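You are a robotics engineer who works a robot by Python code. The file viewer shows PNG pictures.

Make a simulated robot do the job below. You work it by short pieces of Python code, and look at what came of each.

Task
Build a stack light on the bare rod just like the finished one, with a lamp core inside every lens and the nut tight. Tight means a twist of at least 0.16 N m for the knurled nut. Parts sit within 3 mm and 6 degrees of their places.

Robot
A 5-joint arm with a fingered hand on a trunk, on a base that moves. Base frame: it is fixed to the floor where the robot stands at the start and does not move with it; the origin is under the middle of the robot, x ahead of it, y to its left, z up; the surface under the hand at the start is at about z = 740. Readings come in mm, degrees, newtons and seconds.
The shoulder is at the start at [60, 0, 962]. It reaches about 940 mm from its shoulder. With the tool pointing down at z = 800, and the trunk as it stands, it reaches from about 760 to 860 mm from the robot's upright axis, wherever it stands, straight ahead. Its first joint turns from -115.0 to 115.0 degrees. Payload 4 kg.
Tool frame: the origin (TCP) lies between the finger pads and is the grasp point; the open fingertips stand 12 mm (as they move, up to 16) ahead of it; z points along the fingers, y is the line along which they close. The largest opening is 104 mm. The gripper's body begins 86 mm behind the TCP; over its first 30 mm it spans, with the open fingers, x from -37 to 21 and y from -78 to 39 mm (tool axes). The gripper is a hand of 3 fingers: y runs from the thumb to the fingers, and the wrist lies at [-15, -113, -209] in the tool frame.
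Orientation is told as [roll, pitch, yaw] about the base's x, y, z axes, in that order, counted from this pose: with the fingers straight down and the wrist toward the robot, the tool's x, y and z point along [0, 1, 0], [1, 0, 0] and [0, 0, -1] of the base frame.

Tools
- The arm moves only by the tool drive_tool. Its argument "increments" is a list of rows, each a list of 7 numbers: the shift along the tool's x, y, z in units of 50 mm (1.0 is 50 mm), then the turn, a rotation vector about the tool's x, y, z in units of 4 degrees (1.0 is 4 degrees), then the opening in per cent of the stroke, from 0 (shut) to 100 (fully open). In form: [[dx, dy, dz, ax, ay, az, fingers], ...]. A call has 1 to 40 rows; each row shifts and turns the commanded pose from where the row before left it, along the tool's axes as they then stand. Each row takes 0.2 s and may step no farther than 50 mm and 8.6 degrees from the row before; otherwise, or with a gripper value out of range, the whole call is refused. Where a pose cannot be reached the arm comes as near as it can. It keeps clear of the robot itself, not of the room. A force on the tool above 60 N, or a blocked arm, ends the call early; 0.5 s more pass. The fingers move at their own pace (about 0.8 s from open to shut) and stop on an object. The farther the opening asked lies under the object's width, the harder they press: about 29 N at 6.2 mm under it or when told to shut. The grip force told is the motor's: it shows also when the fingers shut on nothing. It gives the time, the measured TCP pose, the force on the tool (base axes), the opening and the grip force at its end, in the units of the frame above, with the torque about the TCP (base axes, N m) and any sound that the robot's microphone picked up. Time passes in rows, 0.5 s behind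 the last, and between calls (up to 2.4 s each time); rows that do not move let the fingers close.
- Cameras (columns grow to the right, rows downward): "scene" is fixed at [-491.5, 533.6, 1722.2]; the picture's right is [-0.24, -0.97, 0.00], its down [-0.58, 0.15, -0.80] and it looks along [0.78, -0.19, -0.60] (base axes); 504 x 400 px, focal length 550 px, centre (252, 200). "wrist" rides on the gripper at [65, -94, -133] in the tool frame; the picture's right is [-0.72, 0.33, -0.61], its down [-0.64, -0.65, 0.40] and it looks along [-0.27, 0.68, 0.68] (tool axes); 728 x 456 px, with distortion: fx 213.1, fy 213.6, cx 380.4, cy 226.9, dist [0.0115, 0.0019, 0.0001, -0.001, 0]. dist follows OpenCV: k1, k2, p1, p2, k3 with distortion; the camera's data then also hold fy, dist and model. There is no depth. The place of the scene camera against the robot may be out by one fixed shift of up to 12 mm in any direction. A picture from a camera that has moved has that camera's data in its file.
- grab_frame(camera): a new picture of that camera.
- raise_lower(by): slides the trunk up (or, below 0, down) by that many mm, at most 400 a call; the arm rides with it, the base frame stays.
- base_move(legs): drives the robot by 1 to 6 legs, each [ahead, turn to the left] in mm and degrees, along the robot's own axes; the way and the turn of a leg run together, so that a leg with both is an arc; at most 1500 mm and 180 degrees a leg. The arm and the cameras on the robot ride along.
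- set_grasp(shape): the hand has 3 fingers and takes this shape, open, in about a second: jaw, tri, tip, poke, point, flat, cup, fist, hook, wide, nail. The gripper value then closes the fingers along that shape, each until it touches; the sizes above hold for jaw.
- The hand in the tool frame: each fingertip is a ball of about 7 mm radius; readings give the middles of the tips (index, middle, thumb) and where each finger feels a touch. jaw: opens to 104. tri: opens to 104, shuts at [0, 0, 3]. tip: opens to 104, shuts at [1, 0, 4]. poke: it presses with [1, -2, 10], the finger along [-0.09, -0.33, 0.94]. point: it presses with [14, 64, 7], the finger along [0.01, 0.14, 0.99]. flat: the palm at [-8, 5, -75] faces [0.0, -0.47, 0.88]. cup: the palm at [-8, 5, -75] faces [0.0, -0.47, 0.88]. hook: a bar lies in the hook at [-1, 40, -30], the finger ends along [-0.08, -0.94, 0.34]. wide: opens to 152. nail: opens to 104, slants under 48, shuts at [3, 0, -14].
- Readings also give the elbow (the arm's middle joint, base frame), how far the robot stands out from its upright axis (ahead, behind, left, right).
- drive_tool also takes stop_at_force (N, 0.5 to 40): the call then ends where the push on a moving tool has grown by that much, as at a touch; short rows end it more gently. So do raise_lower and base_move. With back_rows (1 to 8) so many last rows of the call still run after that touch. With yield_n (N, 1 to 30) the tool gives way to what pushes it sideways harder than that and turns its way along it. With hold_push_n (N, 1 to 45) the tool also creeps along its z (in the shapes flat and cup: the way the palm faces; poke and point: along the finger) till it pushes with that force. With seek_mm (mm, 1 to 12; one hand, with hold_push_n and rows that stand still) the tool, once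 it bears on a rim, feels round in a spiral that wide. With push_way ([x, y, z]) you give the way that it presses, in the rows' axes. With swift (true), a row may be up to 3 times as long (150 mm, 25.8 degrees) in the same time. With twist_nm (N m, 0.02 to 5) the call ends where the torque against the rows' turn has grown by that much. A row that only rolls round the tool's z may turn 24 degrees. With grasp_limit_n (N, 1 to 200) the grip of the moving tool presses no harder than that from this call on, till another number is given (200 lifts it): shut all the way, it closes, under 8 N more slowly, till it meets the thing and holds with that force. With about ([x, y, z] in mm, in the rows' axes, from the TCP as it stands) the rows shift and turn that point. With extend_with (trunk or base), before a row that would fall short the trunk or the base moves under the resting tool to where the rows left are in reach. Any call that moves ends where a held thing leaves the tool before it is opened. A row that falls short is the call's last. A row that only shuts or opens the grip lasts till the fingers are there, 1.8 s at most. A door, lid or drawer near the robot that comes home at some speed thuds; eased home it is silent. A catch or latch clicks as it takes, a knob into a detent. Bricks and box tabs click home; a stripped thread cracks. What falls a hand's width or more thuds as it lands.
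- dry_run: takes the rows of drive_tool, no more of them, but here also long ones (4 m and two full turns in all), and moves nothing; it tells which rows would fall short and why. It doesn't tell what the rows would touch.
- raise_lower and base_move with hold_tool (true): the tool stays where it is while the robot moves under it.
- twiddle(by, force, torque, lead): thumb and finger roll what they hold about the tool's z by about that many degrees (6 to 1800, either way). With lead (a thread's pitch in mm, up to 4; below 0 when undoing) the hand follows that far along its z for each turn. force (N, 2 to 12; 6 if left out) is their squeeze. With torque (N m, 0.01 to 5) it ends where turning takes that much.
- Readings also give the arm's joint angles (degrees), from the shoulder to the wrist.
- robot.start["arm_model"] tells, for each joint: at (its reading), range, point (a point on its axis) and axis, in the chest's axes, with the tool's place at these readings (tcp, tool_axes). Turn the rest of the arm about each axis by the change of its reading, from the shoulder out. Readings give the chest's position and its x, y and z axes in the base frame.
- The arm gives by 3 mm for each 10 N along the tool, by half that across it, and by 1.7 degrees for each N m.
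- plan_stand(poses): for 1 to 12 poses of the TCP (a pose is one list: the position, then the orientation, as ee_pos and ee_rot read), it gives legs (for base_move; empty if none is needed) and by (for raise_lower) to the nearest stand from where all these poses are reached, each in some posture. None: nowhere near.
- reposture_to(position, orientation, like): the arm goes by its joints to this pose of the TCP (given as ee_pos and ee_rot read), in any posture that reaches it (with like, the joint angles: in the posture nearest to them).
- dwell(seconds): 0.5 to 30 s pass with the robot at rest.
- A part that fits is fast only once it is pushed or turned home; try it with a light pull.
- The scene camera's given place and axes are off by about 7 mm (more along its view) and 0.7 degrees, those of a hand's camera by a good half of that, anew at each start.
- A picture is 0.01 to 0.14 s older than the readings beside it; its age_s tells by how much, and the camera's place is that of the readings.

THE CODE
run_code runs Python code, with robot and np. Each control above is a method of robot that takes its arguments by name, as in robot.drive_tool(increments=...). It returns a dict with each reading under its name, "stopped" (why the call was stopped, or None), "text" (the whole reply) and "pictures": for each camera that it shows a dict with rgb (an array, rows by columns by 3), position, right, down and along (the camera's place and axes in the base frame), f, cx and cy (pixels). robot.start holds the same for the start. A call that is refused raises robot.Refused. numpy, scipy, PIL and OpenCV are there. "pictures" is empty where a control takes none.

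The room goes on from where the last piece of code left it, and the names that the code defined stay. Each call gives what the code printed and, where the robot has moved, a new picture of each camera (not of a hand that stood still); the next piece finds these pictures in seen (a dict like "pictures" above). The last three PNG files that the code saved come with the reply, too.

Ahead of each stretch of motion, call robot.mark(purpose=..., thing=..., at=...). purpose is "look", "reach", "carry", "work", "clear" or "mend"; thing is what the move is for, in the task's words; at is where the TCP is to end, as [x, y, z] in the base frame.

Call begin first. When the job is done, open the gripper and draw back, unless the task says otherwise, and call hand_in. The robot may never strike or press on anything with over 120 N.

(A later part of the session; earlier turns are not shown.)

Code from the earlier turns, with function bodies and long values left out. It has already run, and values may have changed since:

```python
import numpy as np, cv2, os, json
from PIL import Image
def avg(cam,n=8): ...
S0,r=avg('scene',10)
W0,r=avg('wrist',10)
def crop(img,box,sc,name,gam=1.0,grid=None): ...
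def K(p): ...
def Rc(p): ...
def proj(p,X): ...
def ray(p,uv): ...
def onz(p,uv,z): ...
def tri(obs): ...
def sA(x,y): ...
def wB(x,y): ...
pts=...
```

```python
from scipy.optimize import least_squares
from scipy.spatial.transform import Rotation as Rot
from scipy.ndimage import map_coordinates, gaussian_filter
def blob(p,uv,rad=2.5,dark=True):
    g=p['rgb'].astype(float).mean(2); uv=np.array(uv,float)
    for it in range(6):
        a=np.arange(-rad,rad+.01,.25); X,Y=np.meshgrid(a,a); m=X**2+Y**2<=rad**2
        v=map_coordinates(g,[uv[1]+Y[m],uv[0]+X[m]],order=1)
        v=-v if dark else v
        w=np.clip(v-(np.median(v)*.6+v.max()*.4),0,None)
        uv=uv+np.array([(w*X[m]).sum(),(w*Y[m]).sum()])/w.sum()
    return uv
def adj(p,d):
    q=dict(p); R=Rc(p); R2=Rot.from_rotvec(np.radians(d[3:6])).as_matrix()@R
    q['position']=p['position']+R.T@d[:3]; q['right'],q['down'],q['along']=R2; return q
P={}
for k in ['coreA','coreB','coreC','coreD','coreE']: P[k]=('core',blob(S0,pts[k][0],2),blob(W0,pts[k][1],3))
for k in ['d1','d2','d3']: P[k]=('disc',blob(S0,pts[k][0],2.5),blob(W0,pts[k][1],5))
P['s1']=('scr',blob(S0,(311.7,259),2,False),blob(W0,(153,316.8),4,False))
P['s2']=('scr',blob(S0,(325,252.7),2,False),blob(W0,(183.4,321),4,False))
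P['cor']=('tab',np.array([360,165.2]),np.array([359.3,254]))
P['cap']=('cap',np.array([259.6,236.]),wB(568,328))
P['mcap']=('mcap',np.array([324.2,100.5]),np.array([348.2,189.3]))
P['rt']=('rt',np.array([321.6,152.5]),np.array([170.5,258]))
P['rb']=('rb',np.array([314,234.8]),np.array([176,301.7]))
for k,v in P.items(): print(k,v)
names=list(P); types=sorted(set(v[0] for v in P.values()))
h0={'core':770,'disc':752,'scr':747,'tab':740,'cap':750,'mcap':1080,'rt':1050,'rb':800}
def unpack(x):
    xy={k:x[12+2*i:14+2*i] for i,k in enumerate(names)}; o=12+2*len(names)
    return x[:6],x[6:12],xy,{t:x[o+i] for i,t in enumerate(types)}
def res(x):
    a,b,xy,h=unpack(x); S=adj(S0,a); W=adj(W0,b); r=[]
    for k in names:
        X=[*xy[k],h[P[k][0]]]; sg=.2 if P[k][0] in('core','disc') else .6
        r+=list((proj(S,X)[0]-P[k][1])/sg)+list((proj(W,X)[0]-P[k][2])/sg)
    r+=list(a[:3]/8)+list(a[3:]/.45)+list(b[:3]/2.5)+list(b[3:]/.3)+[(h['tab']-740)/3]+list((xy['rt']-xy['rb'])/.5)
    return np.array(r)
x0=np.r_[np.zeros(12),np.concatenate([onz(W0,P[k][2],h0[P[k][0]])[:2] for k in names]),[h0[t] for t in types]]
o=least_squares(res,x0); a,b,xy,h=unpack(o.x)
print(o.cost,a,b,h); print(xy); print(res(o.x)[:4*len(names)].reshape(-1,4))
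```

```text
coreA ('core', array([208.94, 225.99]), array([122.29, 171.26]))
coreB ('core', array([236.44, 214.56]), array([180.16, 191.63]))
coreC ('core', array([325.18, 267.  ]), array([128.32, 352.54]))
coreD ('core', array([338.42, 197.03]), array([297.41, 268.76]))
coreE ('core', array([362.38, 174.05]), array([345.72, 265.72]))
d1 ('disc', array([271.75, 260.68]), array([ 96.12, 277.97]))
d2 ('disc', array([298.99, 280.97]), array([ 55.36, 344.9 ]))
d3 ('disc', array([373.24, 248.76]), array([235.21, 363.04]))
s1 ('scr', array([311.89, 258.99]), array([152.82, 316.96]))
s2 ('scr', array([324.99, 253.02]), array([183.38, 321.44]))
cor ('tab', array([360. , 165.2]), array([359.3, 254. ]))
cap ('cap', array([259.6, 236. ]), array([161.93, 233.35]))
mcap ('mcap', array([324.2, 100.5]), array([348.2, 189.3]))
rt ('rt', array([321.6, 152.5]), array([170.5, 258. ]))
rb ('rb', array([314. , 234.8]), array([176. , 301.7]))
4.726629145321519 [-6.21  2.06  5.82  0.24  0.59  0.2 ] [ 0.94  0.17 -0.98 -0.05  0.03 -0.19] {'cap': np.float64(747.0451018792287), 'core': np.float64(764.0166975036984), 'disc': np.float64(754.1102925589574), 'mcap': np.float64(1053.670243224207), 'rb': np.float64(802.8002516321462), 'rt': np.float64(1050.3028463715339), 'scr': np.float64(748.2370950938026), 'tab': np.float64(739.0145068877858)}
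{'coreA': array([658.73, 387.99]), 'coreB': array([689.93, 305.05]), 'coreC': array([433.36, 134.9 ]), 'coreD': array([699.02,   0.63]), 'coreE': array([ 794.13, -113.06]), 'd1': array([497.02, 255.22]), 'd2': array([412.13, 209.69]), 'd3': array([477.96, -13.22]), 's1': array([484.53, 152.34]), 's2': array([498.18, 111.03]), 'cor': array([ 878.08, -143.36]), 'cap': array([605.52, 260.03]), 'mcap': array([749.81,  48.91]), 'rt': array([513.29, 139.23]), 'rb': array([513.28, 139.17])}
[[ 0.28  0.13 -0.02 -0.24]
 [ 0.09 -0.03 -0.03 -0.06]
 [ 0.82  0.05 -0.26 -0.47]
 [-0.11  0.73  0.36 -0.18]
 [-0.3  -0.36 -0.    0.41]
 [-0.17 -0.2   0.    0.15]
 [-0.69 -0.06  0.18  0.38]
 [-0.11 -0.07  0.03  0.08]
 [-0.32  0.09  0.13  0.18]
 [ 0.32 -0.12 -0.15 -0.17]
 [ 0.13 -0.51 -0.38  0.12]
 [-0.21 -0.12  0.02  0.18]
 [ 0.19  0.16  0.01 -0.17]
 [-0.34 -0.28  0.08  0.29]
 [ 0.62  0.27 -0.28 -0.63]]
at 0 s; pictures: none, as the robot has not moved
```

```python
dS=a.copy(); dW=b.copy()
S=adj(S0,dS); W=adj(W0,dW)
ZT=740.
from scipy.spatial import ConvexHull
TH=np.linspace(0,2*np.pi,72,endpoint=False)
def circ(c,r,z,th=TH): return np.c_[c[0]+r*np.cos(th),c[1]+r*np.sin(th),np.full(len(th),float(z))]
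def support(p,X,N): return (proj(p,X)@N.T).max(0)
def samp(img,pts):
    return np.stack([map_coordinates(img[...,c],[pts[...,1],pts[...,0]],order=3,mode='nearest',prefilter=False) for c in range(3)],-1)
def edges(p,X,w=2.0,n=40):
    img=p.get('f32',p['rgb']).astype(np.float32)
    uv=proj(p,X); hh=ConvexHull(uv); V=uv[hh.vertices]; V2=np.r_[V,V[:1]]
    L=np.r_[0,np.cumsum(np.linalg.norm(np.diff(V2,axis=0),axis=1))]
    s=(np.arange(n)+.5)*L[-1]/n; i=np.searchsorted(L,s)-1
    d=V2[i+1]-V2[i]; ln=np.linalg.norm(d,axis=1); d/=ln[:,None]
    q=V2[i]+d*(s-L[i])[:,None]; N=np.c_[d[:,1],-d[:,0]]
    t=np.arange(-w-.5,w+.51,.125); pr=samp(img,q[:,None]+N[:,None]*t[None,:,None])
    g=np.linalg.norm(pr[:,8:]-pr[:,:-8],axis=2); tt=t[4:-4]
    j=g.argmax(1); ok=(j>0)&(j<len(tt)-1)&(g.max(1)>4)&(q[:,0]>2)&(q[:,1]>2)&(q[:,0]<img.shape[1]-3)&(q[:,1]<img.shape[0]-3)
    e=q+N*tt[j][:,None]
    return e[ok],N[ok],g.max(1)[ok]
def fit(model,x0,cams,ws=(3,2,1.5),prior=None,n=48):
    x=np.array(x0,float)
    for w in ws:
        E=[(p,)+edges(p,model(x),w,n) for p in cams]
        def r(x):
            X=model(x); out=[support(p,X,N)-(e*N).sum(1) for p,e,N,g in E if len(e)]
            if prior: out.append(prior(x))
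            return np.concatenate(out)
        o=least_squares(r,x,loss='soft_l1',f_scale=.25); x=o.x
    return x,np.median(np.abs(o.fun))
cyl=lambda x: np.r_[circ(x[:2],x[2],ZT),circ(x[:2],x[2],ZT+x[3])]
L={}
for k,uv,cams in [('orange',(235.6,241.3),[S,W]),('blue',(216.2,277.3),[S]),('red',(294.2,216.6),[S,W]),('purple',(343.6,233.7),[S,W]),('green',(416.9,233.8),[S,W]),('clear',(372.6,201.6),[S,W])]:
    c=onz(S,uv,ZT+18)
    x,e=fit(cyl,[c[0],c[1],30,36],cams); print(k,x,e); L[k]=x[:2]
    if len(cams)>1:
        for cc in cams: print('    ',fit(cyl,x,[cc],(1.5,)))
for k in ['coreA','coreB','coreC','coreD','coreE']:
    x,e=fit(cyl,[*xy[k],14,25],[S],(1.5,1.5)); print(k,x,e)
    x,e=fit(lambda x:circ(x[:2],x[2],764),[*xy[k],14],[W],(1.5,1.5)); print('    ',x,e)
    L[k]=xy[k]
for k,uv in [('d4',(266.8,307.5)),('d5',(184.1,261.6))]:
    xy[k]=onz(S,blob(S,uv,2.5),754.1)[:2]
dm=lambda x: np.r_[circ(x[:2],x[2],ZT+x[3]),circ(x[:2],x[2],ZT+x[4]),circ(x[:2],x[2]-4,754.1)]
for k in ['d1','d2','d3','d4','d5']:
    L[k]=xy[k]
    x,e=fit(lambda x:dm(np.r_[xy[k],x]),[30,4,10],[S]+([W] if k<'d4' else []),(1.5,1.5)); print(k,xy[k],x,e)
c=onz(S,(222.3,304.4),765)
x,e=fit(cyl,[c[0],c[1],30,24],[S]); print('buz',c,x,e); L['buz']=x[:2]
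c=onz(S,(321,211),752); x,e=fit(cyl,[c[0],c[1],13,12],[S,W],(1.5,1.5)); print('nut',c,x,e); L['nut']=x[:2]
x,e=fit(cyl,[*xy['cap'],8,16],[S,W],(1.5,1.5)); print('cap',x,e); L['cap']=x[:2]
x,e=fit(cyl,[*xy['rb'],42,6],[S,W],(1.5,1.5)); print('flange',x,e)
x,e=fit(cyl,[*xy['mcap'],42,6],[S,W],(2,1.5)); print('flange model',x,e)
for k,a_ in {'c1':sA(42,677),'c2':sA(345,1135),'c3':sA(922,345)}.items(): print(k,onz(S,a_,740))
print(onz(W,wB(1166,980),740))
```

```text
orange [589.86 328.75  27.6   30.66] 0.13071057877166936
     (array([588.84, 329.14,  27.31,  32.06]), np.float64(0.08638870036305946))
     (array([589.81, 328.58,  27.58,  30.88]), np.float64(0.09120104832609854))
blue [469.38 403.12  27.25  32.61] 0.12256675563170916
red [653.64 147.65  27.87  30.46] 0.12468835121089228
     (array([651.8 , 148.13,  27.42,  32.24]), np.float64(0.12459586820389745))
     (array([653.98, 147.74,  28.  ,  29.53]), np.float64(0.09935773163762462))
purple [550.84  40.94  27.85  30.96] 0.16789315875209887
     (array([549.83,  41.42,  27.49,  32.3 ]), np.float64(0.14210868041670377))
     (array([552.13,  40.71,  28.87,  20.54]), np.float64(0.1073719397621744))
green [ 503.64 -150.66   27.38   31.36] 0.13262548356652815
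     (array([ 503.82, -150.42,   27.59,   31.42]), np.float64(0.12115831746965))
     (array([ 503.85, -151.82,   27.89,   27.  ]), np.float64(0.0596224483832799))
clear [666.95 -92.74  27.35  31.27] 0.12228435445427976
     (array([666.14, -92.18,  27.35,  32.2 ]), np.float64(0.09706203194537011))
     (array([668.4 , -93.97,  28.45,  24.44]), np.float64(0.08973127875827913))
coreA [658.79 388.01  11.68  25.17] 0.11644680863163615
     [658.54 387.87  12.68] 0.13331790895814777
coreB [690.12 304.99  10.99  25.9 ] 0.15051865965405398
     [689.68 304.95  12.91] 0.14903380252039256
coreC [432.91 134.75  11.11  26.1 ] 0.18025019516153407
     [432.84 135.28  12.63] 0.09104968471433494
coreD [699.13   1.08  11.71  25.33] 0.09639179192265601
     [699.1    0.92  12.91] 0.01823717214058007
coreE [ 793.52 -112.98   11.42   24.97] 0.12274872892191979
     [ 793.53 -112.72   13.14] 0.12826908484316846
d1 [497.02 255.22] [27.54  3.45 10.82] 0.14192505128244193
d2 [412.13 209.69] [27.65  3.24 10.55] 0.1542858281206998
d3 [477.96 -13.22] [27.65  3.7  10.08] 0.14017846793973376
d4 [347.34 307.61] [27.73  3.92 10.57] 0.10784022403097993
d5 [545.42 471.54] [27.68  3.82 10.61] 0.21143414830449103
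buz [371.77 406.93 765.  ] [369.51 407.52  25.79  29.43] 0.21602572402703402
nut [663.69  65.18 752.  ] [664.08  66.07  13.08  13.65] 0.3686428643245563
cap [605.46 259.64   5.59  13.05] 0.17582188940258447
flange [513.9  138.61  39.73   5.73] 0.12265532805986368
flange model [753.67  47.53  39.53   4.81] 0.12950636359238388
c1 [637.33 577.65 740.  ]
c2 [234.42 448.37 740.  ]
c3 [ 871.32 -140.61  740.  ]
[ 468.04 -275.73  740.  ]
at 0 s; pictures: none, as the robot has not moved
```

```python
def overlay(p,box,sc,curves,name,gam=.7,grid=10,pts_=()):
    im=crop(p['rgb'],box,sc,None,gam,grid)
    for X,col in curves:
        uv=(proj(p,X)-box[:2]+.5)*sc-.5
        for u in uv:
            if abs(u).max()<1e4: cv2.circle(im,(int(round(u[0])),int(round(u[1]))),1,col,-1)
    for u in pts_:
        u=(np.array(u)-box[:2]+.5)*sc-.5; cv2.drawMarker(im,(int(round(u[0])),int(round(u[1]))),(255,0,255),0,10,1)
    if name: Image.fromarray(im).save(name)
    return im
M=np.array([753.0,47.7]); ROD=np.array([513.6,139.0])
cs=[(circ(M,40,745),(255,255,0))]
for i in range(5): cs+=[(circ(M,27.5,799+38*i+32),(0,255,0)),(circ(M,27.5,799+38*i),(0,255,255))]
cs+=[(circ(M,27.5,989),(0,255,255)),(circ(M,27.5,1017),(255,0,0)),(circ(M,13,1030),(255,0,0)),(circ(M,6,1053),(255,0,255))]
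overlay(S,np.array((295,92,350,210)),11,cs,'a.png',.6)
overlay(W,np.array((270,175,365,270)),12,cs,'b.png')
cs=[(circ(ROD,40,745),(255,255,0)),(circ(ROD,27.5,799),(0,255,255)),(circ(ROD,24,803),(0,255,0)),(circ(ROD,27.5,775),(0,255,255)),(circ(ROD,3,1050),(255,0,0)),(circ(ROD,3,1020),(255,0,0)),(circ(ROD,3,850),(255,0,0)),(circ(L['nut'],13,753),(255,0,0)),(circ(L['nut'],13,740),(0,255,0))]
overlay(S,np.array((290,145,345,270)),10,cs,'c.png',.6);
```

```text
at 0 s; pictures: a.png, b.png, c.png
```

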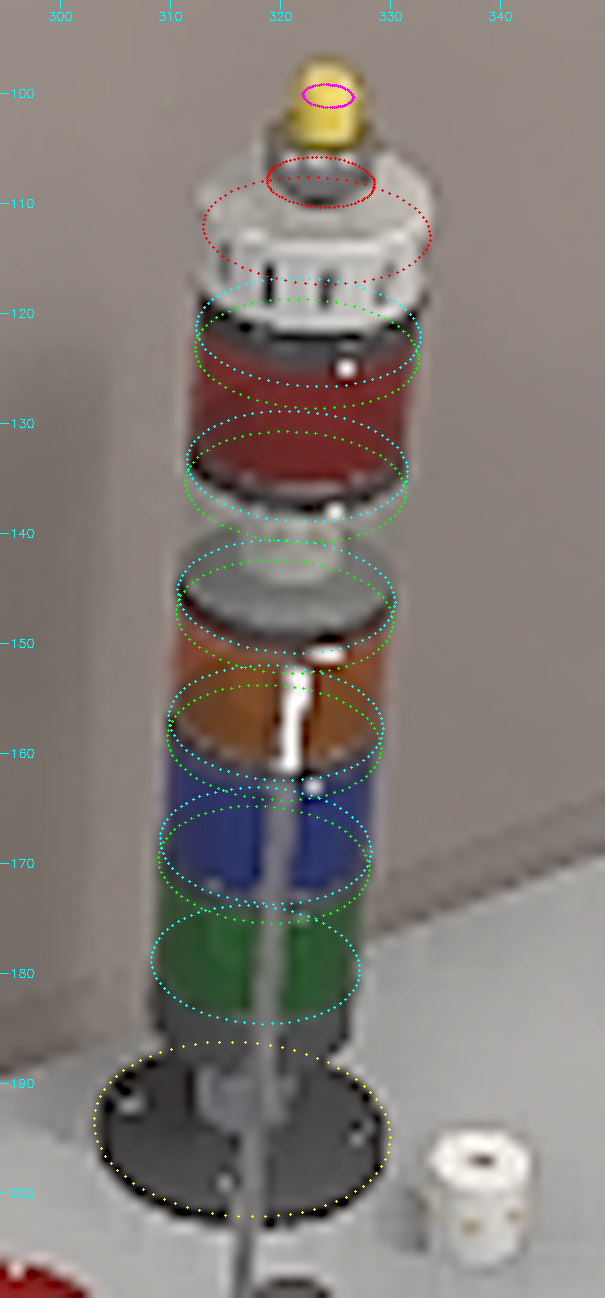

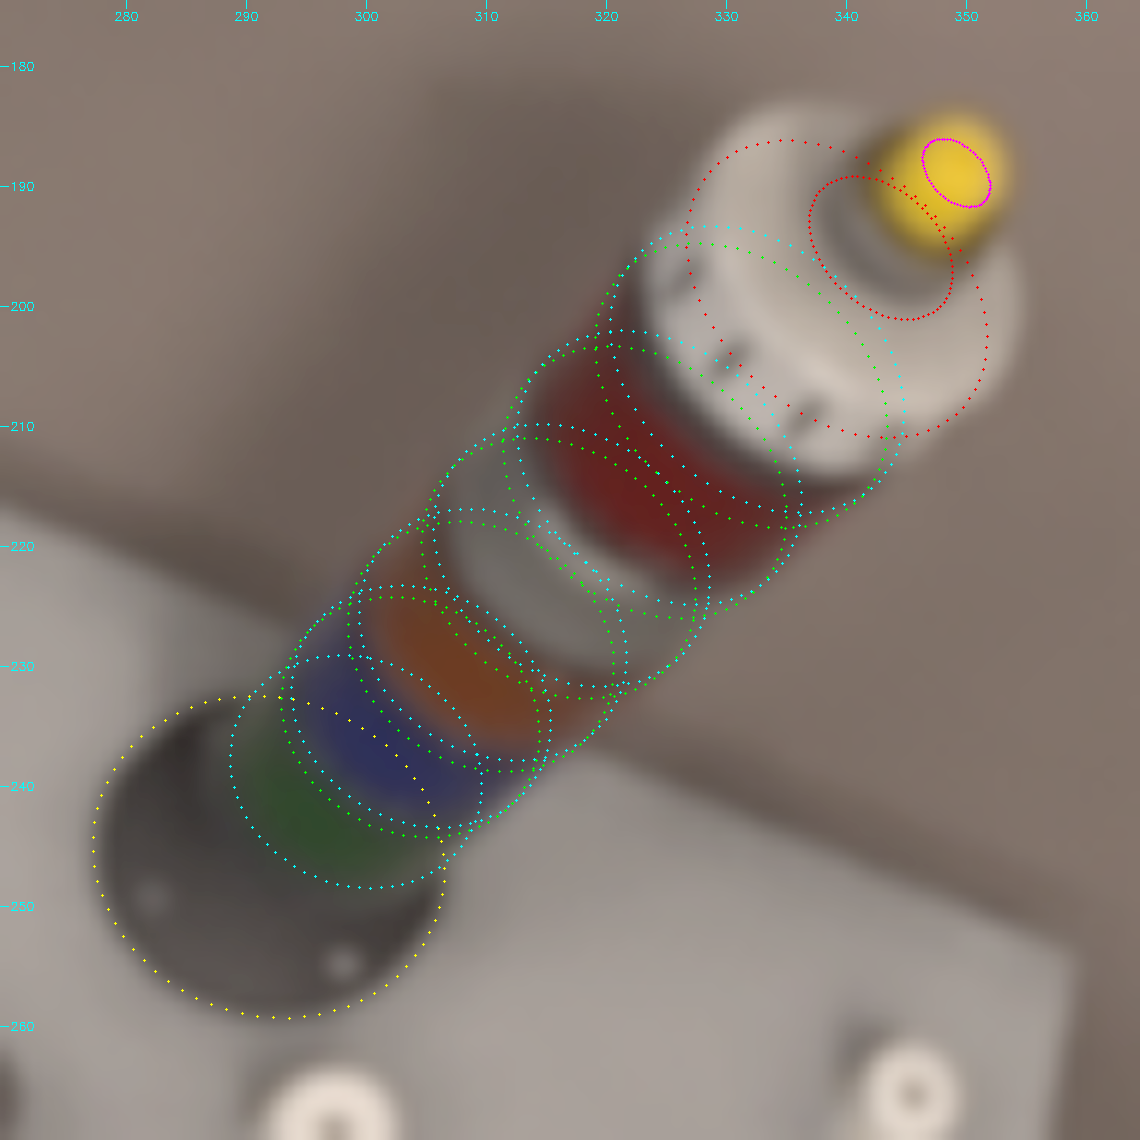

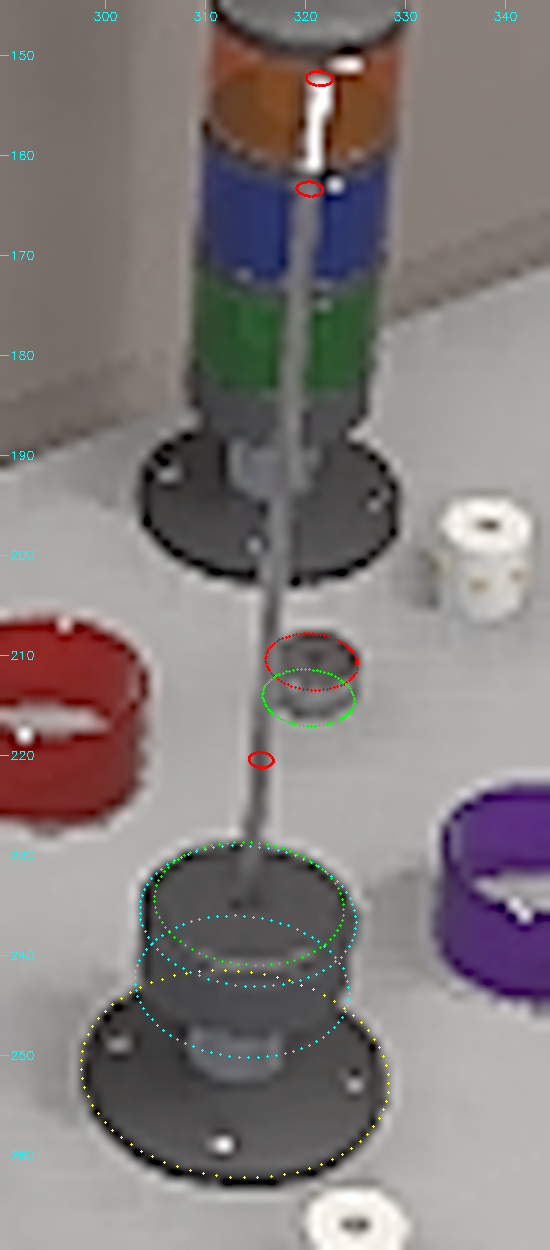

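```python
AM=robot.start['arm_model']; JI=[0,1,3,5,6]
AX=np.array([AM['axis'][i] for i in JI]); AX/=np.linalg.norm(AX,axis=1)[:,None]
PT=np.array([AM['point'][i] for i in JI]); Q0=np.array([AM['at'][i] for i in JI]); RG=np.array([AM['range'][i] for i in JI])
RT0=np.array(AM['tool_axes']).T; U,_,V=np.linalg.svd(RT0); RT0=U@V; TCP0=np.array(AM['tcp'])
RB=np.array([[0,1,0],[1,0,0],[0,0,-1.]]).T
def rpy2R(e): return Rot.from_euler('xyz',e,degrees=True).as_matrix()@RB
def R2rpy(R): return Rot.from_matrix(R@RB.T).as_euler('xyz',degrees=True)
print(rpy2R(robot.start['ee_rot']).T, RT0.T)
CH=[np.array(robot.start['chest position']),np.array(robot.start['chest axes']).T]
def fk(q,ch=None):
    ch=ch or CH
    R=np.eye(3); t=np.zeros(3); J=[]
    for i in range(5):
        J.append(R@PT[i]+t)
        Ri=Rot.from_rotvec(AX[i]*np.radians(q[i]-Q0[i])).as_matrix()
        t=t+R@(PT[i]-Ri@PT[i]); R=R@Ri
    return ch[0]+ch[1]@(R@TCP0+t), ch[1]@R@RT0, np.array([ch[0]+ch[1]@j for j in J])
p,R,J=fk(Q0); print(p,J)
print('wrist in tool',R.T@(J[3]-p),R.T@(J[4]-p),'roll axis',R.T@AX[4])
cur=robot.start
def pose(r): return np.array(r['ee_pos'],float),rpy2R(r['ee_rot'])
p,R=pose(cur)
print('cam in tool',R.T@(W0['position']-p),Rc(W0)@R)
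tips=np.array(cur['fingertips'])@R.T+p
cs=[(np.linspace(J[i],J[i+1],40),(255,255,0)) for i in range(1,4)]+[(np.linspace(J[4],p,30),(0,255,0)),(tips,(255,0,0)),([W0['position']],(255,0,255))]
overlay(S,np.array((350,0,504,140)),8,cs,'a.png',.6,10,proj(S,tips))
overlay(W,np.array((310,150,728,456)),3,cs[3:5],'b.png',.6,20,proj(W,tips));
```

```text
[[ 0.01  1.   -0.01]
 [ 1.   -0.01  0.  ]
 [-0.   -0.01 -1.  ]] [[ 0.01  1.   -0.01]
 [ 1.   -0.01 -0.  ]
 [-0.   -0.01 -1.  ]]
[ 550.4     5.02 1196.2 ] [[  60.2    -0.31  862.4 ]
 [  60.2    -0.3   962.4 ]
 [  95.7    -0.97 1301.9 ]
 [ 436.9    -7.36 1405.6 ]
 [ 479.     -8.16 1349.7 ]]
wrist in tool [ -15.06 -113.45 -209.25] [ -15.08  -71.34 -153.36] roll axis [0.  0.6 0.8]
cam in tool [  65.5   -94.67 -131.58] [[-0.72  0.33 -0.61]
 [-0.64 -0.65  0.4 ]
 [-0.27  0.68  0.68]]
at 0 s; pictures: a.png, b.png
```

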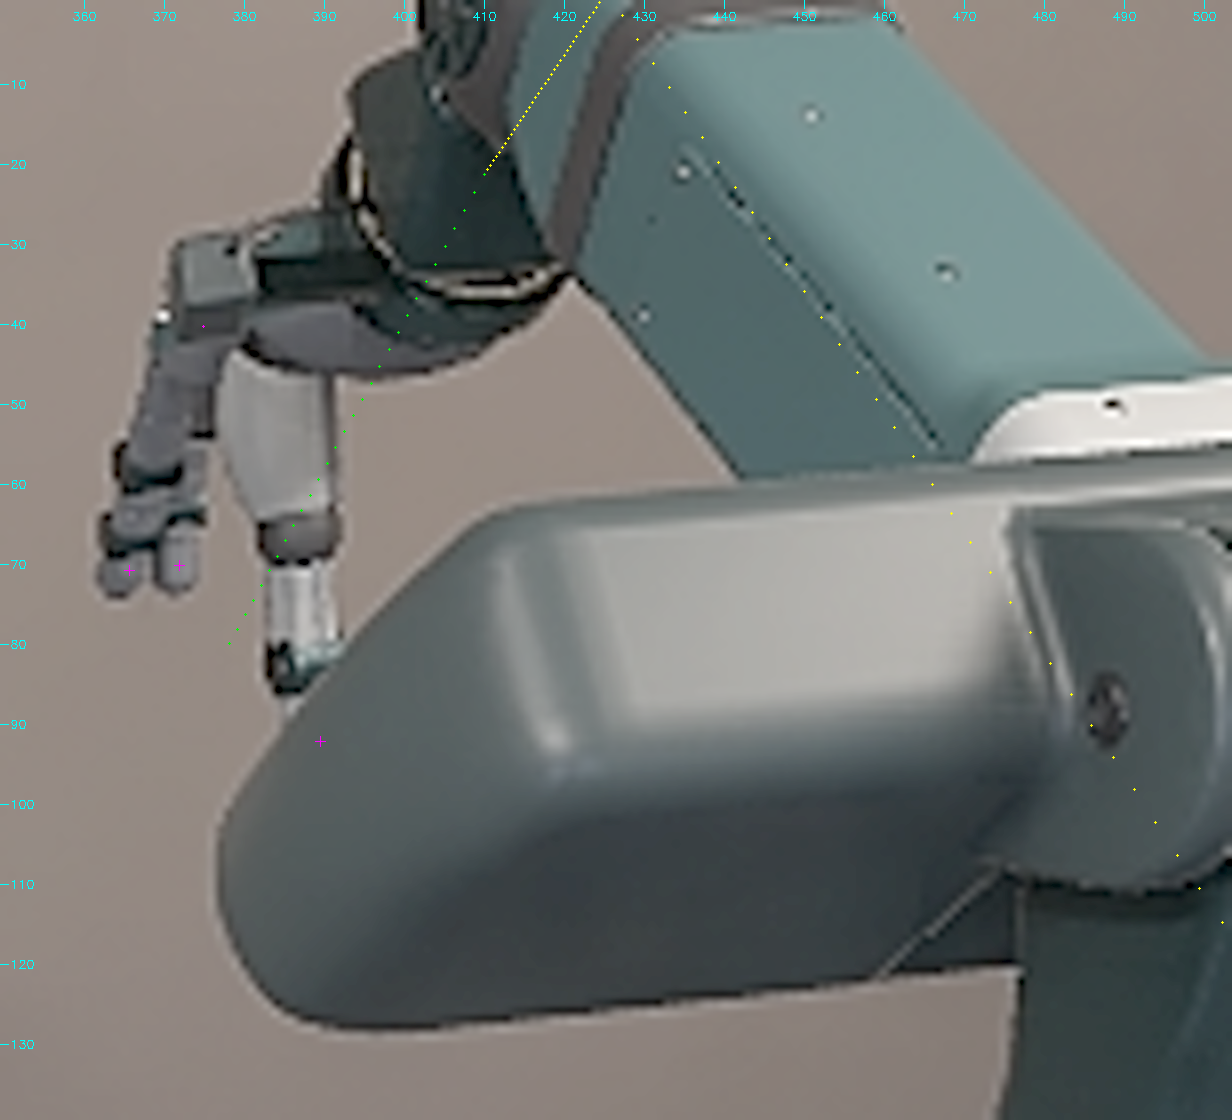

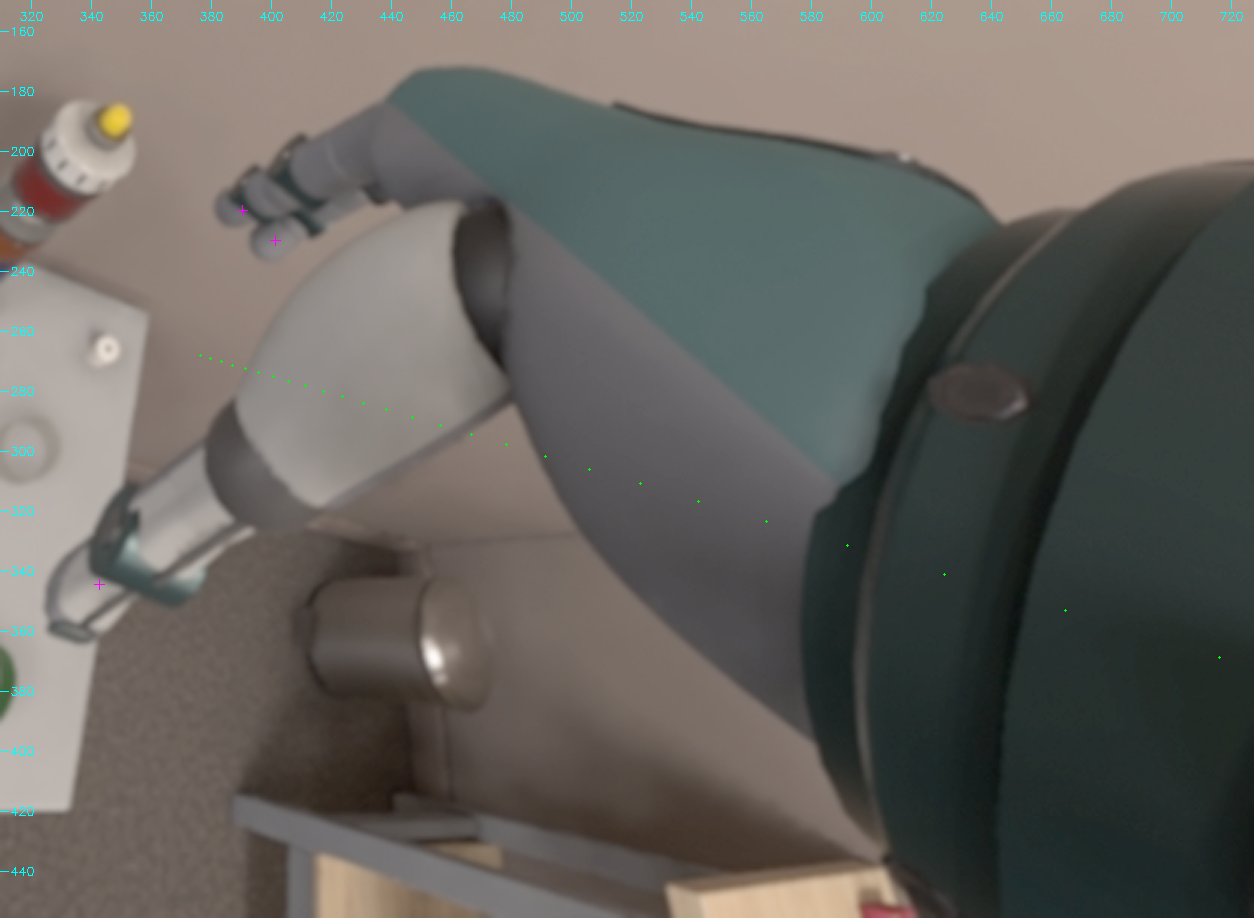

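```python
crop(S0['rgb'],(100,230,504,400),3,'a.png',0.5,20)
UP=np.array([0,0,1.])
def upvec(th,be=0):
    th,be=np.radians([th,be]); return np.array([np.sin(th)*np.cos(be),-np.sin(be),-np.cos(th)*np.cos(be)])
def ik(pos,u,ch=None,q0=None,off=np.zeros(3)):
    ch=ch or CH
    pos=np.array(pos,float)
    if q0 is None:
        d=ch[1].T@(pos-ch[0])-[60,0,0]; q0=np.array([-np.degrees(np.arctan2(d[1],d[0])),45,110,0,0.])
    def r(q):
        p,R,_=fk(q,ch); return np.r_[p+R@off-pos,(R@u-UP)*300]
    o=least_squares(r,np.clip(q0,RG[:,0]+.01,RG[:,1]-.01),bounds=(RG[:,0],RG[:,1]),xtol=1e-10)
    return o.x,np.linalg.norm(o.fun)
def hand_caps(w):
    t=w/2+7
    return [((-15,-113,-209),(-15,-113,-208),55,'wrist'),((-15,-113,-209),(-15,-53,-129),38,'cuff'),((-8,-53,-125),(-5,14,-88),28,'palm'),
     ((6,28,-78),(6,max(t+8,42),-35),9,'f1'),((6,max(t+8,42),-35),(6,t,3),8,'f1'),((-11,28,-78),(-11,max(t+8,42),-35),9,'f2'),((-11,max(t+8,42),-35),(-11,t,3),8,'f2'),
     ((0,-20,-75),(0,-t-3,-30),14,'th'),((0,-t-3,-30),(0,-t,2),8,'th'),((67,-99,-138),(67,-99,-139),22,'cam'),((67,-99,-138),(-15,-80,-165),12,'brk')]
def arm_pts(q,w,ch=None):
    p,R,J=fk(q,ch); out=[];rad=[];nm=[]
    for a,b,r,n in hand_caps(w):
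        X=np.linspace(a,b,8)@R.T+p; out.append(X); rad+=[r]*8; nm+=[n]*8
    X=np.linspace(J[2],J[3],20); out.append(X); rad+=[55]*20; nm+=['fore']*20
    X=np.linspace(J[1],J[2],12); out.append(X); rad+=[65]*12; nm+=['upper']*12
    return np.concatenate(out),np.array(rad),nm
def dcyl(X,c,r,z0,z1):
    dr=np.linalg.norm(X[:,:2]-c,axis=1)-r; dz=np.maximum(z0-X[:,2],X[:,2]-z1)
    return np.where((dr>0)&(dz>0),np.hypot(dr,dz),np.maximum(dr,dz))
HT={'core':24,'d':14,'buz':28,'nut':13,'cap':13}
def dims(k):
    if k.startswith('core'): return 12.5,24
    if k[0]=='d': return 27.5,14
    return {'buz':(27.5,28),'nut':(13,13),'cap':(6,13)}.get(k,(27.5,32))
WN=np.array([.9495,.3138]); WD=WN@[637.3,577.6]
M=np.array([751.,48.])
def clear(q,w,ztop,skip=(),ch=None,left=None,n=3):
    X,rad,nm=arm_pts(q,w,ch); D={}
    D['rod']=dcyl(X,ROD,3,740,1051); D['stack']=dcyl(X,ROD,27.5,775,ztop); D['flange']=dcyl(X,ROD,40,740,748)
    D['model']=dcyl(X,M,28,740,1062); D['mfl']=dcyl(X,M,40,740,748); D['wall']=WD-X[:,:2]@WN
    for k in (left if left is not None else L):
        r,h=dims(k); D[k]=dcyl(X,L[k],r,740,740+h)
    out=[]
    for k,d in D.items():
        if k in skip: continue
        d=d-rad; i=d.argmin(); out.append((round(float(d[i])),k,nm[i]))
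    return sorted(out)[:n]
ch2=[CH[0]+[0,0,200],CH[1]]
for k in L:
    r,h=dims(k)
    for th in (30,-30):
        q,e=ik([*L[k],740+h*.55],upvec(th),ch2)
        print(k,th,q.round(0),round(e,1),clear(q,2*r+20,1000,(k,),ch2))
for z in (815,950,1075):
    for th in (30,-30):
        q,e=ik([*ROD,z],upvec(th),ch2); print('rod',z,th,q.round(0),round(e,1),R2rpy(fk(q,ch2)[1]),clear(q,25,800,(),ch2))
```

```text
orange 30 [-29.  67.  97. -30.  44.] 0.0 [(12, 'stack', 'wrist'), (32, 'coreB', 'f2'), (37, 'rod', 'wrist')]
orange -30 [-33.  66.  95. -27. -44.] 0.0 [(26, 'coreA', 'f2'), (29, 'cap', 'th'), (38, 'd1', 'th')]
blue 30 [-41.  64. 107. -37.  44.] 0.0 [(21, 'buz', 'th'), (30, 'd5', 'f1'), (49, 'orange', 'f2')]
blue -30 [-46.  63. 105. -34. -44.] 0.0 [(28, 'd5', 'f2'), (45, 'buz', 'th'), (68, 'd4', 'cam')]
red 30 [-11.  66.  99. -32.  44.] 0.0 [(-26, 'stack', 'wrist'), (-2, 'rod', 'wrist'), (34, 'nut', 'f2')]
red -30 [-15.  65.  97. -29. -44.] 0.0 [(-66, 'stack', 'wrist'), (-42, 'rod', 'wrist'), (40, 'nut', 'th')]
purple 30 [ -1.  62. 122. -50.  44.] 0.0 [(25, 'stack', 'cam'), (26, 'flange', 'th'), (39, 'd3', 'th')]
purple -30 [ -6.  60. 121. -47. -44.] 0.0 [(7, 'stack', 'palm'), (11, 'd3', 'th'), (32, 'rod', 'palm')]
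green 30 [ 23.  62. 125. -54.  44.] 0.0 [(64, 'd3', 'th'), (126, 'clear', 'f1'), (134, 'purple', 'th')]
green -30 [ 17.  59. 125. -50. -44.] 0.0 [(81, 'd3', 'palm'), (86, 'clear', 'f1'), (116, 'purple', 'palm')]
clear 30 [ 12.  66.  99. -31.  44.] 0.0 [(67, 'coreD', 'th'), (67, 'green', 'cuff'), (71, 'coreE', 'f1')]
clear -30 [  7.  65.  97. -28. -44.] 0.0 [(34, 'coreD', 'f1'), (61, 'purple', 'cam'), (67, 'coreE', 'f2')]
coreA 30 [-30.  75.  73. -15.  44.] 0.0 [(-4, 'wall', 'f1'), (18, 'orange', 'th'), (29, 'stack', 'fore')]
coreA -30 [-34.  75.  71. -12. -44.] 0.0 [(4, 'wall', 'f2'), (15, 'orange', 'th'), (49, 'coreB', 'th')]
coreB 30 [-23.  74.  77. -18.  44.] 0.0 [(-31, 'stack', 'fore'), (-9, 'rod', 'fore'), (-4, 'wall', 'f1')]
coreB -30 [-27.  73.  75. -14. -44.] 0.0 [(-2, 'wall', 'f2'), (6, 'stack', 'fore'), (24, 'rod', 'fore')]
coreC 30 [-15.  65. 135. -66.  44.] 0.0 [(4, 'flange', 'f1'), (16, 'stack', 'f1'), (29, 'd2', 'th')]
coreC -30 [-22.  61. 135. -63. -44.] 0.0 [(10, 'flange', 'f2'), (15, 'd2', 'f1'), (26, 'stack', 'f2')]
coreD 30 [  3.  69.  93. -28.  44.] 0.0 [(17, 'mfl', 'f1'), (28, 'model', 'f1'), (28, 'nut', 'th')]
coreD -30 [ -1.  68.  91. -25. -44.] 0.0 [(-9, 'model', 'f2'), (-7, 'mfl', 'f1'), (41, 'clear', 'th')]
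coreE 30 [ 11.  79.  64. -10.  44.] 0.0 [(41, 'wall', 'f1'), (51, 'clear', 'cuff'), (55, 'model', 'cam')]
coreE -30 [  8.  79.  61.  -6. -44.] 0.0 [(18, 'wall', 'f2'), (50, 'clear', 'cam'), (69, 'model', 'palm')]
d1 30 [-26.  64. 118. -48.  44.] 0.0 [(12, 'stack', 'palm'), (17, 'd2', 'th'), (36, 'rod', 'palm')]
d1 -30 [-32.  62. 117. -45. -44.] 0.0 [(18, 'd2', 'th'), (35, 'flange', 'th'), (39, 'orange', 'f2')]
d2 30 [-26.  65. 133. -64.  44.] 0.0 [(25, 'coreC', 'f2'), (25, 'd1', 'f1'), (25, 'flange', 'f2')]
d2 -30 [-33.  62. 133. -61. -44.] 0.0 [(22, 'd1', 'f2'), (30, 'coreC', 'th'), (45, 'd4', 'f1')]
d3 30 [  7.  65. 132. -63.  44.] 0.0 [(46, 'green', 'f2'), (50, 'purple', 'f1'), (93, 'flange', 'th')]
d3 -30 [ -0.  62. 131. -59. -44.] 0.0 [(5, 'purple', 'f2'), (61, 'flange', 'f1'), (65, 'stack', 'palm')]
d4 30 [-42.  65. 131. -62.  44.] 0.0 [(45, 'd2', 'f2'), (54, 'buz', 'f1'), (65, 'd1', 'f2')]
d4 -30 [-49.  62. 131. -59. -44.] 0.0 [(18, 'buz', 'f2'), (52, 'd2', 'th'), (82, 'blue', 'f2')]
d5 30 [-41.  73.  83. -22.  44.] 0.0 [(15, 'blue', 'th'), (59, 'orange', 'palm'), (62, 'wall', 'f1')]
d5 -30 [-45.  72.  81. -19. -44.] 0.0 [(16, 'blue', 'th'), (44, 'buz', 'cam'), (76, 'orange', 'th')]
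buz 30 [-49.  63. 118. -47.  44.] 0.0 [(8, 'blue', 'f2'), (41, 'd4', 'th'), (105, 'd5', 'f1')]
buz -30 [-54.  61. 117. -44. -44.] 0.0 [(23, 'd4', 'th'), (64, 'blue', 'f2'), (123, 'd2', 'th')]
nut 30 [ -3.  68.  99. -33.  44.] 0.0 [(5, 'coreD', 'f2'), (10, 'mfl', 'f1'), (18, 'stack', 'cam')]
nut -30 [ -8.  66.  97. -30. -44.] 0.0 [(-7, 'stack', 'cam'), (8, 'red', 'f1'), (16, 'mfl', 'f2')]
cap 30 [-22.  67. 100. -33.  44.] 0.0 [(-32, 'stack', 'wrist'), (-7, 'rod', 'wrist'), (28, 'orange', 'th')]
cap -30 [-27.  66.  98. -30. -44.] 0.0 [(-7, 'orange', 'f1'), (-2, 'stack', 'wrist'), (22, 'rod', 'wrist')]
rod 815 30 [-13.  51. 131. -48.  44.] 0.0 [ 30.     0.   -20.76] [(-1, 'stack', 'f2'), (9, 'rod', 'th'), (51, 'flange', 'f2')]
rod 815 -30 [-19.  49. 129. -44. -44.] 0.0 [-30.     0.    52.28] [(1, 'stack', 'f1'), (9, 'rod', 'th'), (53, 'flange', 'f1')]
rod 950 30 [-13.  25. 139. -30.  44.] 0.0 [ 30.     0.   -20.76] [(9, 'rod', 'th'), (134, 'stack', 'f2'), (172, 'purple', 'f2')]
rod 950 -30 [-19.  24. 136. -26. -44.] 0.0 [-30.     0.    52.28] [(9, 'rod', 'th'), (136, 'stack', 'f1'), (181, 'purple', 'th')]
rod 1075 30 [-13.   4. 137.  -7.  44.] 0.0 [ 30.     0.   -20.76] [(16, 'rod', 'f2'), (181, 'model', 'f2'), (221, 'wall', 'f1')]
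rod 1075 -30 [-19.   4. 133.  -3. -44.] 0.0 [-30.     0.    52.28] [(17, 'rod', 'f1'), (203, 'model', 'f2'), (216, 'wall', 'f2')]
at 0 s; pictures: a.png
```

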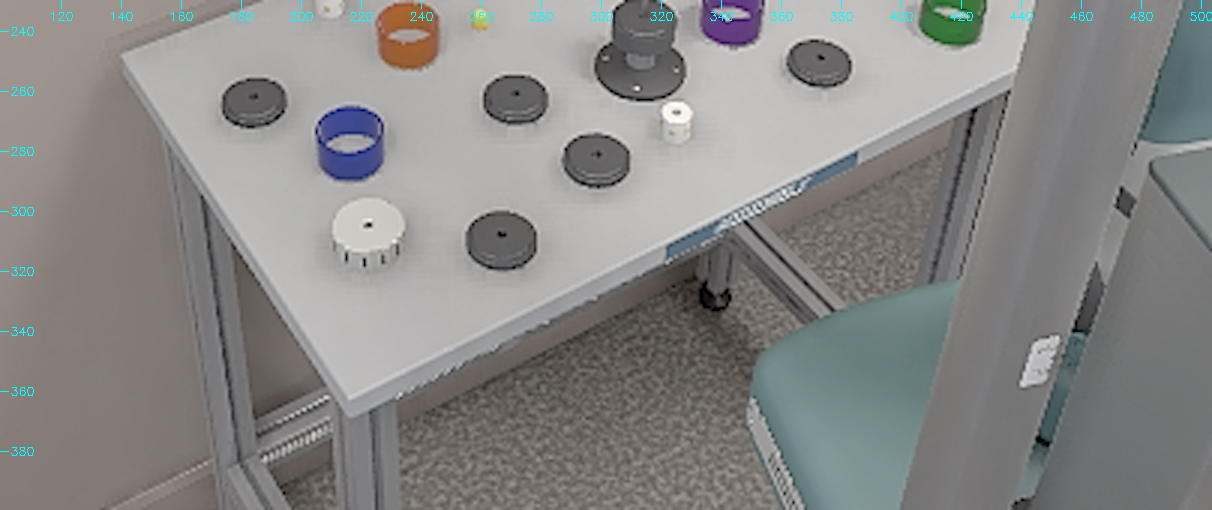

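```python
for uv in [(100+400/3-.5,230+432/3-.5),(100+690/3-.5,230+275/3-.5),(100+550/3-.5,230+352/3-.5)]:
    X=onz(S,uv,0); print(X,X[:2]@WN-WD)
for uv in [(100+150/3-.5,230+490/3-.5)]:
    for z in (60,80,100): X=onz(S,uv,z); print(z,X,X[:2]@WN-WD)
crop(S0['rgb'],(215,300,350,400),9,'a.png',0.5,10)
def rows_from(p0,R0,poses,grips):
    rows=[]; p,R=p0,R0
    for (p1,R1),g in zip(poses,grips):
        rows.append([*(R.T@(p1-p)/50),*(np.degrees(Rot.from_matrix(R.T@R1).as_rotvec())/4),g]); p,R=p1,R1
    return [[float(v) for v in r] for r in rows]
p0,R0=pose(cur)
for tgt in ([*ROD,1080],[*L['coreC'],755],[*L['coreE'],755],[*L['d4'],748],[*L['buz'],755]):
    q,e=ik(tgt,upvec(30),ch2); p1,R1,_=fk(q,ch2)
    r=robot.dry_run(increments=rows_from(p0,R0,[(p1,R1)],[50])); print(tgt,r['text'])
ps=[]
for k in L:
    q,e=ik([*L[k],750],upvec(30),ch2); p1,R1,_=fk(q,ch2); ps.append([*p1,*R2rpy(R1)])
print(robot.plan_stand(poses=[[float(v) for v in p] for p in ps[:12]])['text'])
print(robot.plan_stand(poses=[[float(v) for v in p] for p in ps[8:]])['text'])
```

```text
[722.43 327.56   0.  ] 2.3647326538408606
[ 872.17 -100.45    0.  ] 10.233088879406637
[794.59 116.6    0.  ] 4.6869172667499015
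60 [671.36 628.11  60.  ] 48.192315060999704
80 [657.38 627.04  80.  ] 34.58309238632489
100 [643.41 625.96 100.  ] 20.973869711650195
[np.float64(513.6), np.float64(139.0), 1080] every row is in reach
fingertips at the last pose, as now bent (base frame): [[570.0, 125.0, 1080.0], [566.0, 112.0, 1071.0], [458.0, 161.0, 1078.0]]
[np.float64(433.35592030165833), np.float64(134.89949482969158), 755] would fall short: row 1 (row 1: the arm can't take that pose from this posture; short by 319.0 mm and 24.0 degrees; the last pose is in reach with the trunk moved by 100.0 mm; with extend_with the robot looks for a place from which the rows are in reach)
fingertips at the last pose, as now bent (base frame): [[490.0, 123.0, 755.0], [486.0, 109.0, 746.0], [377.0, 155.0, 753.0]]
[np.float64(794.1331415563504), np.float64(-113.06187202708794), 755] every row is in reach
fingertips at the last pose, as now bent (base frame): [[839.0, -149.0, 755.0], [830.0, -160.0, 746.0], [753.0, -70.0, 753.0]]
[np.float64(347.3400585168782), np.float64(307.61466911324135), 748] would fall short: row 1 (row 1: the arm can't take that pose from this posture; short by 470.0 mm and 27.0 degrees; the last pose is in reach with the trunk moved by 50.0 mm; with extend_with the robot looks for a place from which the rows are in reach)
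fingertips at the last pose, as now bent (base frame): [[403.0, 323.0, 748.0], [406.0, 309.0, 739.0], [288.0, 300.0, 746.0]]
[np.float64(369.5064220587182), np.float64(407.5154774604606), 755] would fall short: row 1 (row 1: the arm can't take that pose from this posture; short by 430.0 mm and 25.0 degrees; another posture of the arm reaches the last pose; with extend_with the robot looks for a place from which the rows are in reach)
fingertips at the last pose, as now bent (base frame): [[423.0, 430.0, 755.0], [428.0, 416.0, 746.0], [312.0, 393.0, 753.0]]
legs: []
by: 100.0
legs: []
by: 100.0
at 0 s; pictures: scene, wrist, a.png
```

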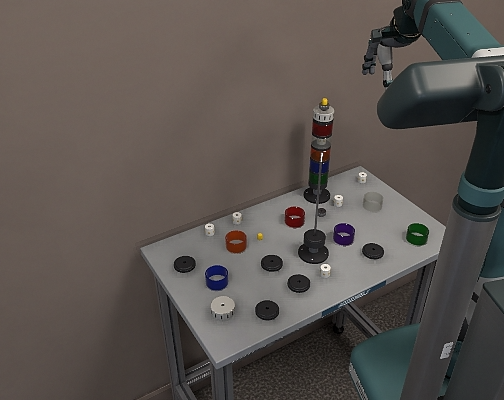

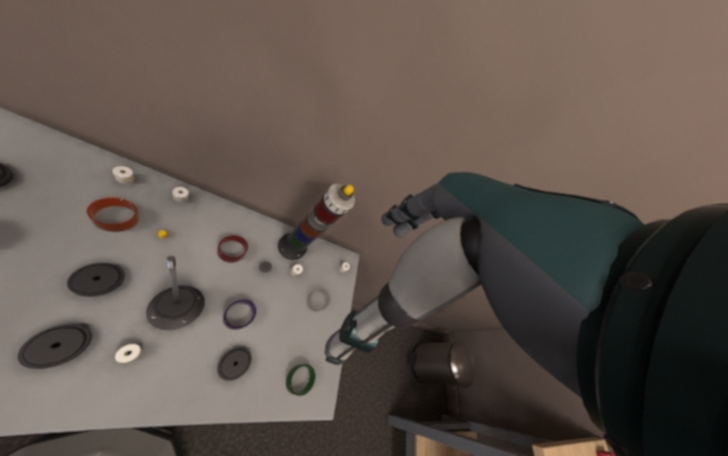

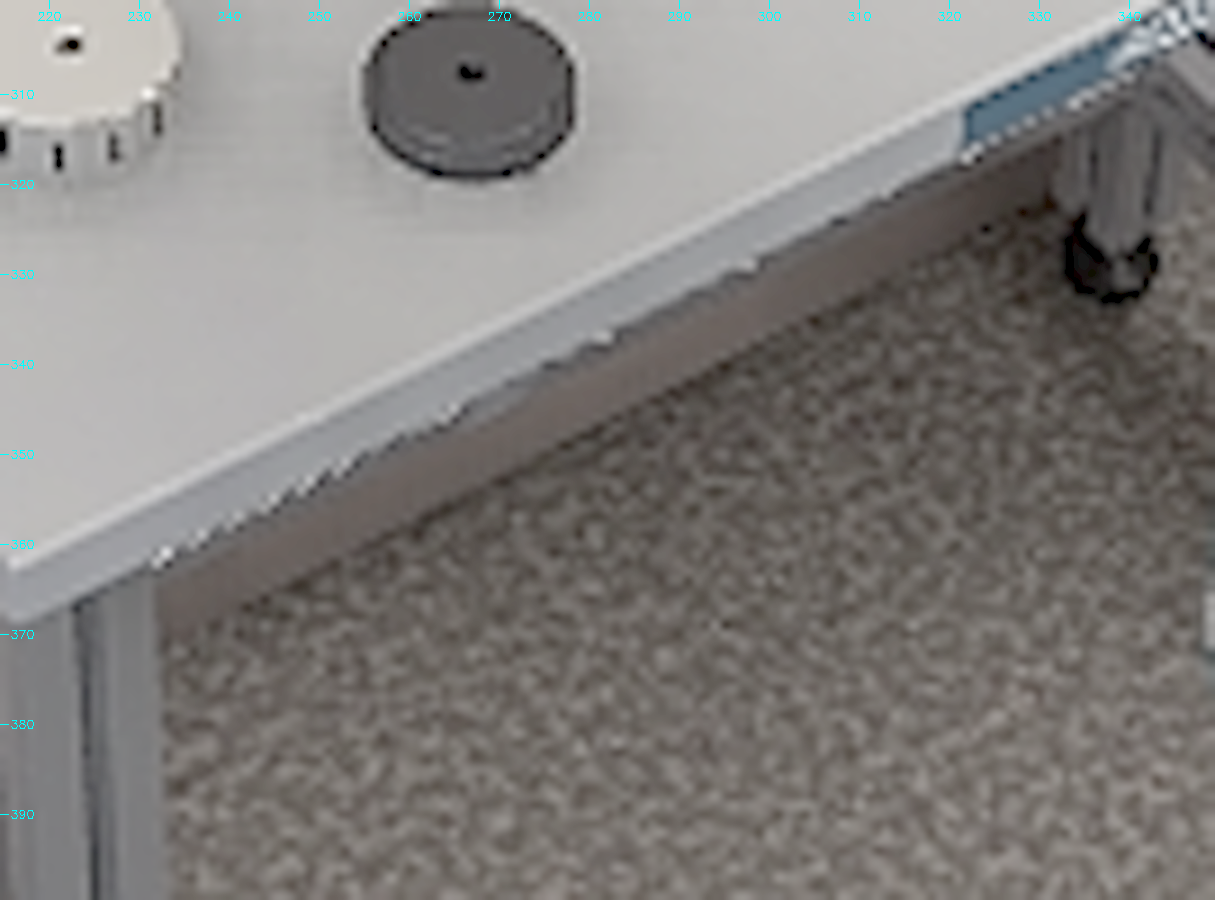

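```python
WD=WN@[637.3,577.6]+18
for dz in (100,150,200,250):
    ch=[CH[0]+[0,0,dz],CH[1]]
    for k,zt,ths in [('coreB',803,(30,-30)),('coreB',845,(-30,)),('coreA',845,(30,)),('coreA',885,(30,)),('orange',905,(30,)),('coreC',803,(30,)),('d1',870,(30,))]:
        for th in ths:
            r,h=dims(k); q,e=ik([*L[k],740+h*.55],upvec(th),ch)
            print(dz,k,zt,th,q.round(0),round(e,1),clear(q,2*r+16,zt,(k,),ch))
```

```text
100 coreB 803 30 [-23.  60.  87. -13.  44.] 0.0 [(-9, 'rod', 'fore'), (14, 'wall', 'f1'), (34, 'orange', 'th')]
100 coreB 803 -30 [-27.  59.  84.  -9. -44.] 0.0 [(18, 'wall', 'f2'), (24, 'rod', 'fore'), (30, 'coreA', 'f1')]
100 coreB 845 -30 [-27.  59.  84.  -9. -44.] 0.0 [(18, 'wall', 'f2'), (24, 'rod', 'fore'), (30, 'coreA', 'f1')]
100 coreA 845 30 [-30.  61.  83. -10.  44.] 0.0 [(14, 'wall', 'f1'), (19, 'orange', 'th'), (34, 'coreB', 'f2')]
100 coreA 885 30 [-30.  61.  83. -10.  44.] 0.0 [(14, 'wall', 'f1'), (19, 'orange', 'th'), (34, 'coreB', 'f2')]
100 orange 905 30 [-29.  52. 105. -23.  44.] 0.0 [(17, 'stack', 'wrist'), (34, 'coreB', 'f2'), (37, 'rod', 'wrist')]
100 coreC 803 30 [-15.  44. 147. -56.  44.] 0.0 [(6, 'flange', 'f1'), (16, 'stack', 'f1'), (30, 'd2', 'th')]
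100 d1 870 30 [-26.  46. 128. -40.  44.] 0.0 [(12, 'stack', 'palm'), (18, 'd2', 'th'), (36, 'rod', 'palm')]
150 coreB 803 30 [-23.  67.  83. -16.  44.] 0.0 [(-9, 'rod', 'fore'), (14, 'wall', 'f1'), (34, 'orange', 'th')]
150 coreB 803 -30 [-27.  66.  80. -12. -44.] 0.0 [(18, 'wall', 'f2'), (24, 'rod', 'fore'), (30, 'coreA', 'f1')]
150 coreB 845 -30 [-27.  66.  80. -12. -44.] 0.0 [(18, 'wall', 'f2'), (24, 'rod', 'fore'), (30, 'coreA', 'f1')]
150 coreA 845 30 [-30.  68.  79. -13.  44.] 0.0 [(14, 'wall', 'f1'), (19, 'orange', 'th'), (34, 'coreB', 'f2')]
150 coreA 885 30 [-30.  68.  79. -13.  44.] 0.0 [(14, 'wall', 'f1'), (19, 'orange', 'th'), (34, 'coreB', 'f2')]
150 orange 905 30 [-29.  59. 101. -27.  44.] 0.0 [(17, 'stack', 'wrist'), (34, 'coreB', 'f2'), (37, 'rod', 'wrist')]
150 coreC 803 30 [-15.  55. 141. -62.  44.] 0.0 [(6, 'flange', 'f1'), (16, 'stack', 'f1'), (30, 'd2', 'th')]
150 d1 870 30 [-26.  55. 123. -45.  44.] 0.0 [(12, 'stack', 'palm'), (18, 'd2', 'th'), (36, 'rod', 'palm')]
200 coreB 803 30 [-23.  74.  77. -18.  44.] 0.0 [(-9, 'rod', 'fore'), (14, 'wall', 'f1'), (34, 'orange', 'th')]
200 coreB 803 -30 [-27.  73.  75. -14. -44.] 0.0 [(18, 'wall', 'f2'), (24, 'rod', 'fore'), (30, 'coreA', 'f1')]
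200 coreB 845 -30 [-27.  73.  75. -14. -44.] 0.0 [(18, 'wall', 'f2'), (24, 'rod', 'fore'), (30, 'coreA', 'f1')]
200 coreA 845 30 [-30.  75.  73. -15.  44.] 0.0 [(14, 'wall', 'f1'), (19, 'orange', 'th'), (34, 'coreB', 'f2')]
200 coreA 885 30 [-30.  75.  73. -15.  44.] 0.0 [(14, 'wall', 'f1'), (19, 'orange', 'th'), (34, 'coreB', 'f2')]
200 orange 905 30 [-29.  67.  97. -30.  44.] 0.0 [(17, 'stack', 'wrist'), (34, 'coreB', 'f2'), (37, 'rod', 'wrist')]
200 coreC 803 30 [-15.  65. 135. -66.  44.] 0.0 [(6, 'flange', 'f1'), (16, 'stack', 'f1'), (30, 'd2', 'th')]
200 d1 870 30 [-26.  64. 118. -48.  44.] 0.0 [(12, 'stack', 'palm'), (18, 'd2', 'th'), (36, 'rod', 'palm')]
250 coreB 803 30 [-23.  82.  70. -19.  44.] 0.0 [(-9, 'rod', 'fore'), (14, 'wall', 'f1'), (34, 'orange', 'th')]
250 coreB 803 -30 [-27.  81.  68. -15. -44.] 0.0 [(18, 'wall', 'f2'), (24, 'rod', 'fore'), (30, 'coreA', 'f1')]
250 coreB 845 -30 [-27.  81.  68. -15. -44.] 0.0 [(18, 'wall', 'f2'), (24, 'rod', 'fore'), (30, 'coreA', 'f1')]
250 coreA 845 30 [-30.  83.  66. -16.  44.] 0.0 [(14, 'wall', 'f1'), (19, 'orange', 'th'), (34, 'coreB', 'f2')]
250 coreA 885 30 [-30.  83.  66. -16.  44.] 0.0 [(14, 'wall', 'f1'), (19, 'orange', 'th'), (34, 'coreB', 'f2')]
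250 orange 905 30 [-29.  75.  91. -32.  44.] 0.0 [(17, 'stack', 'wrist'), (34, 'coreB', 'f2'), (37, 'rod', 'wrist')]
250 coreC 803 30 [-15.  74. 128. -69.  44.] 0.0 [(6, 'flange', 'f1'), (16, 'stack', 'f1'), (30, 'd2', 'th')]
250 d1 870 30 [-26.  73. 112. -51.  44.] 0.0 [(12, 'stack', 'palm'), (18, 'd2', 'th'), (36, 'rod', 'palm')]
at 0 s; pictures: none, as the robot has not moved
```

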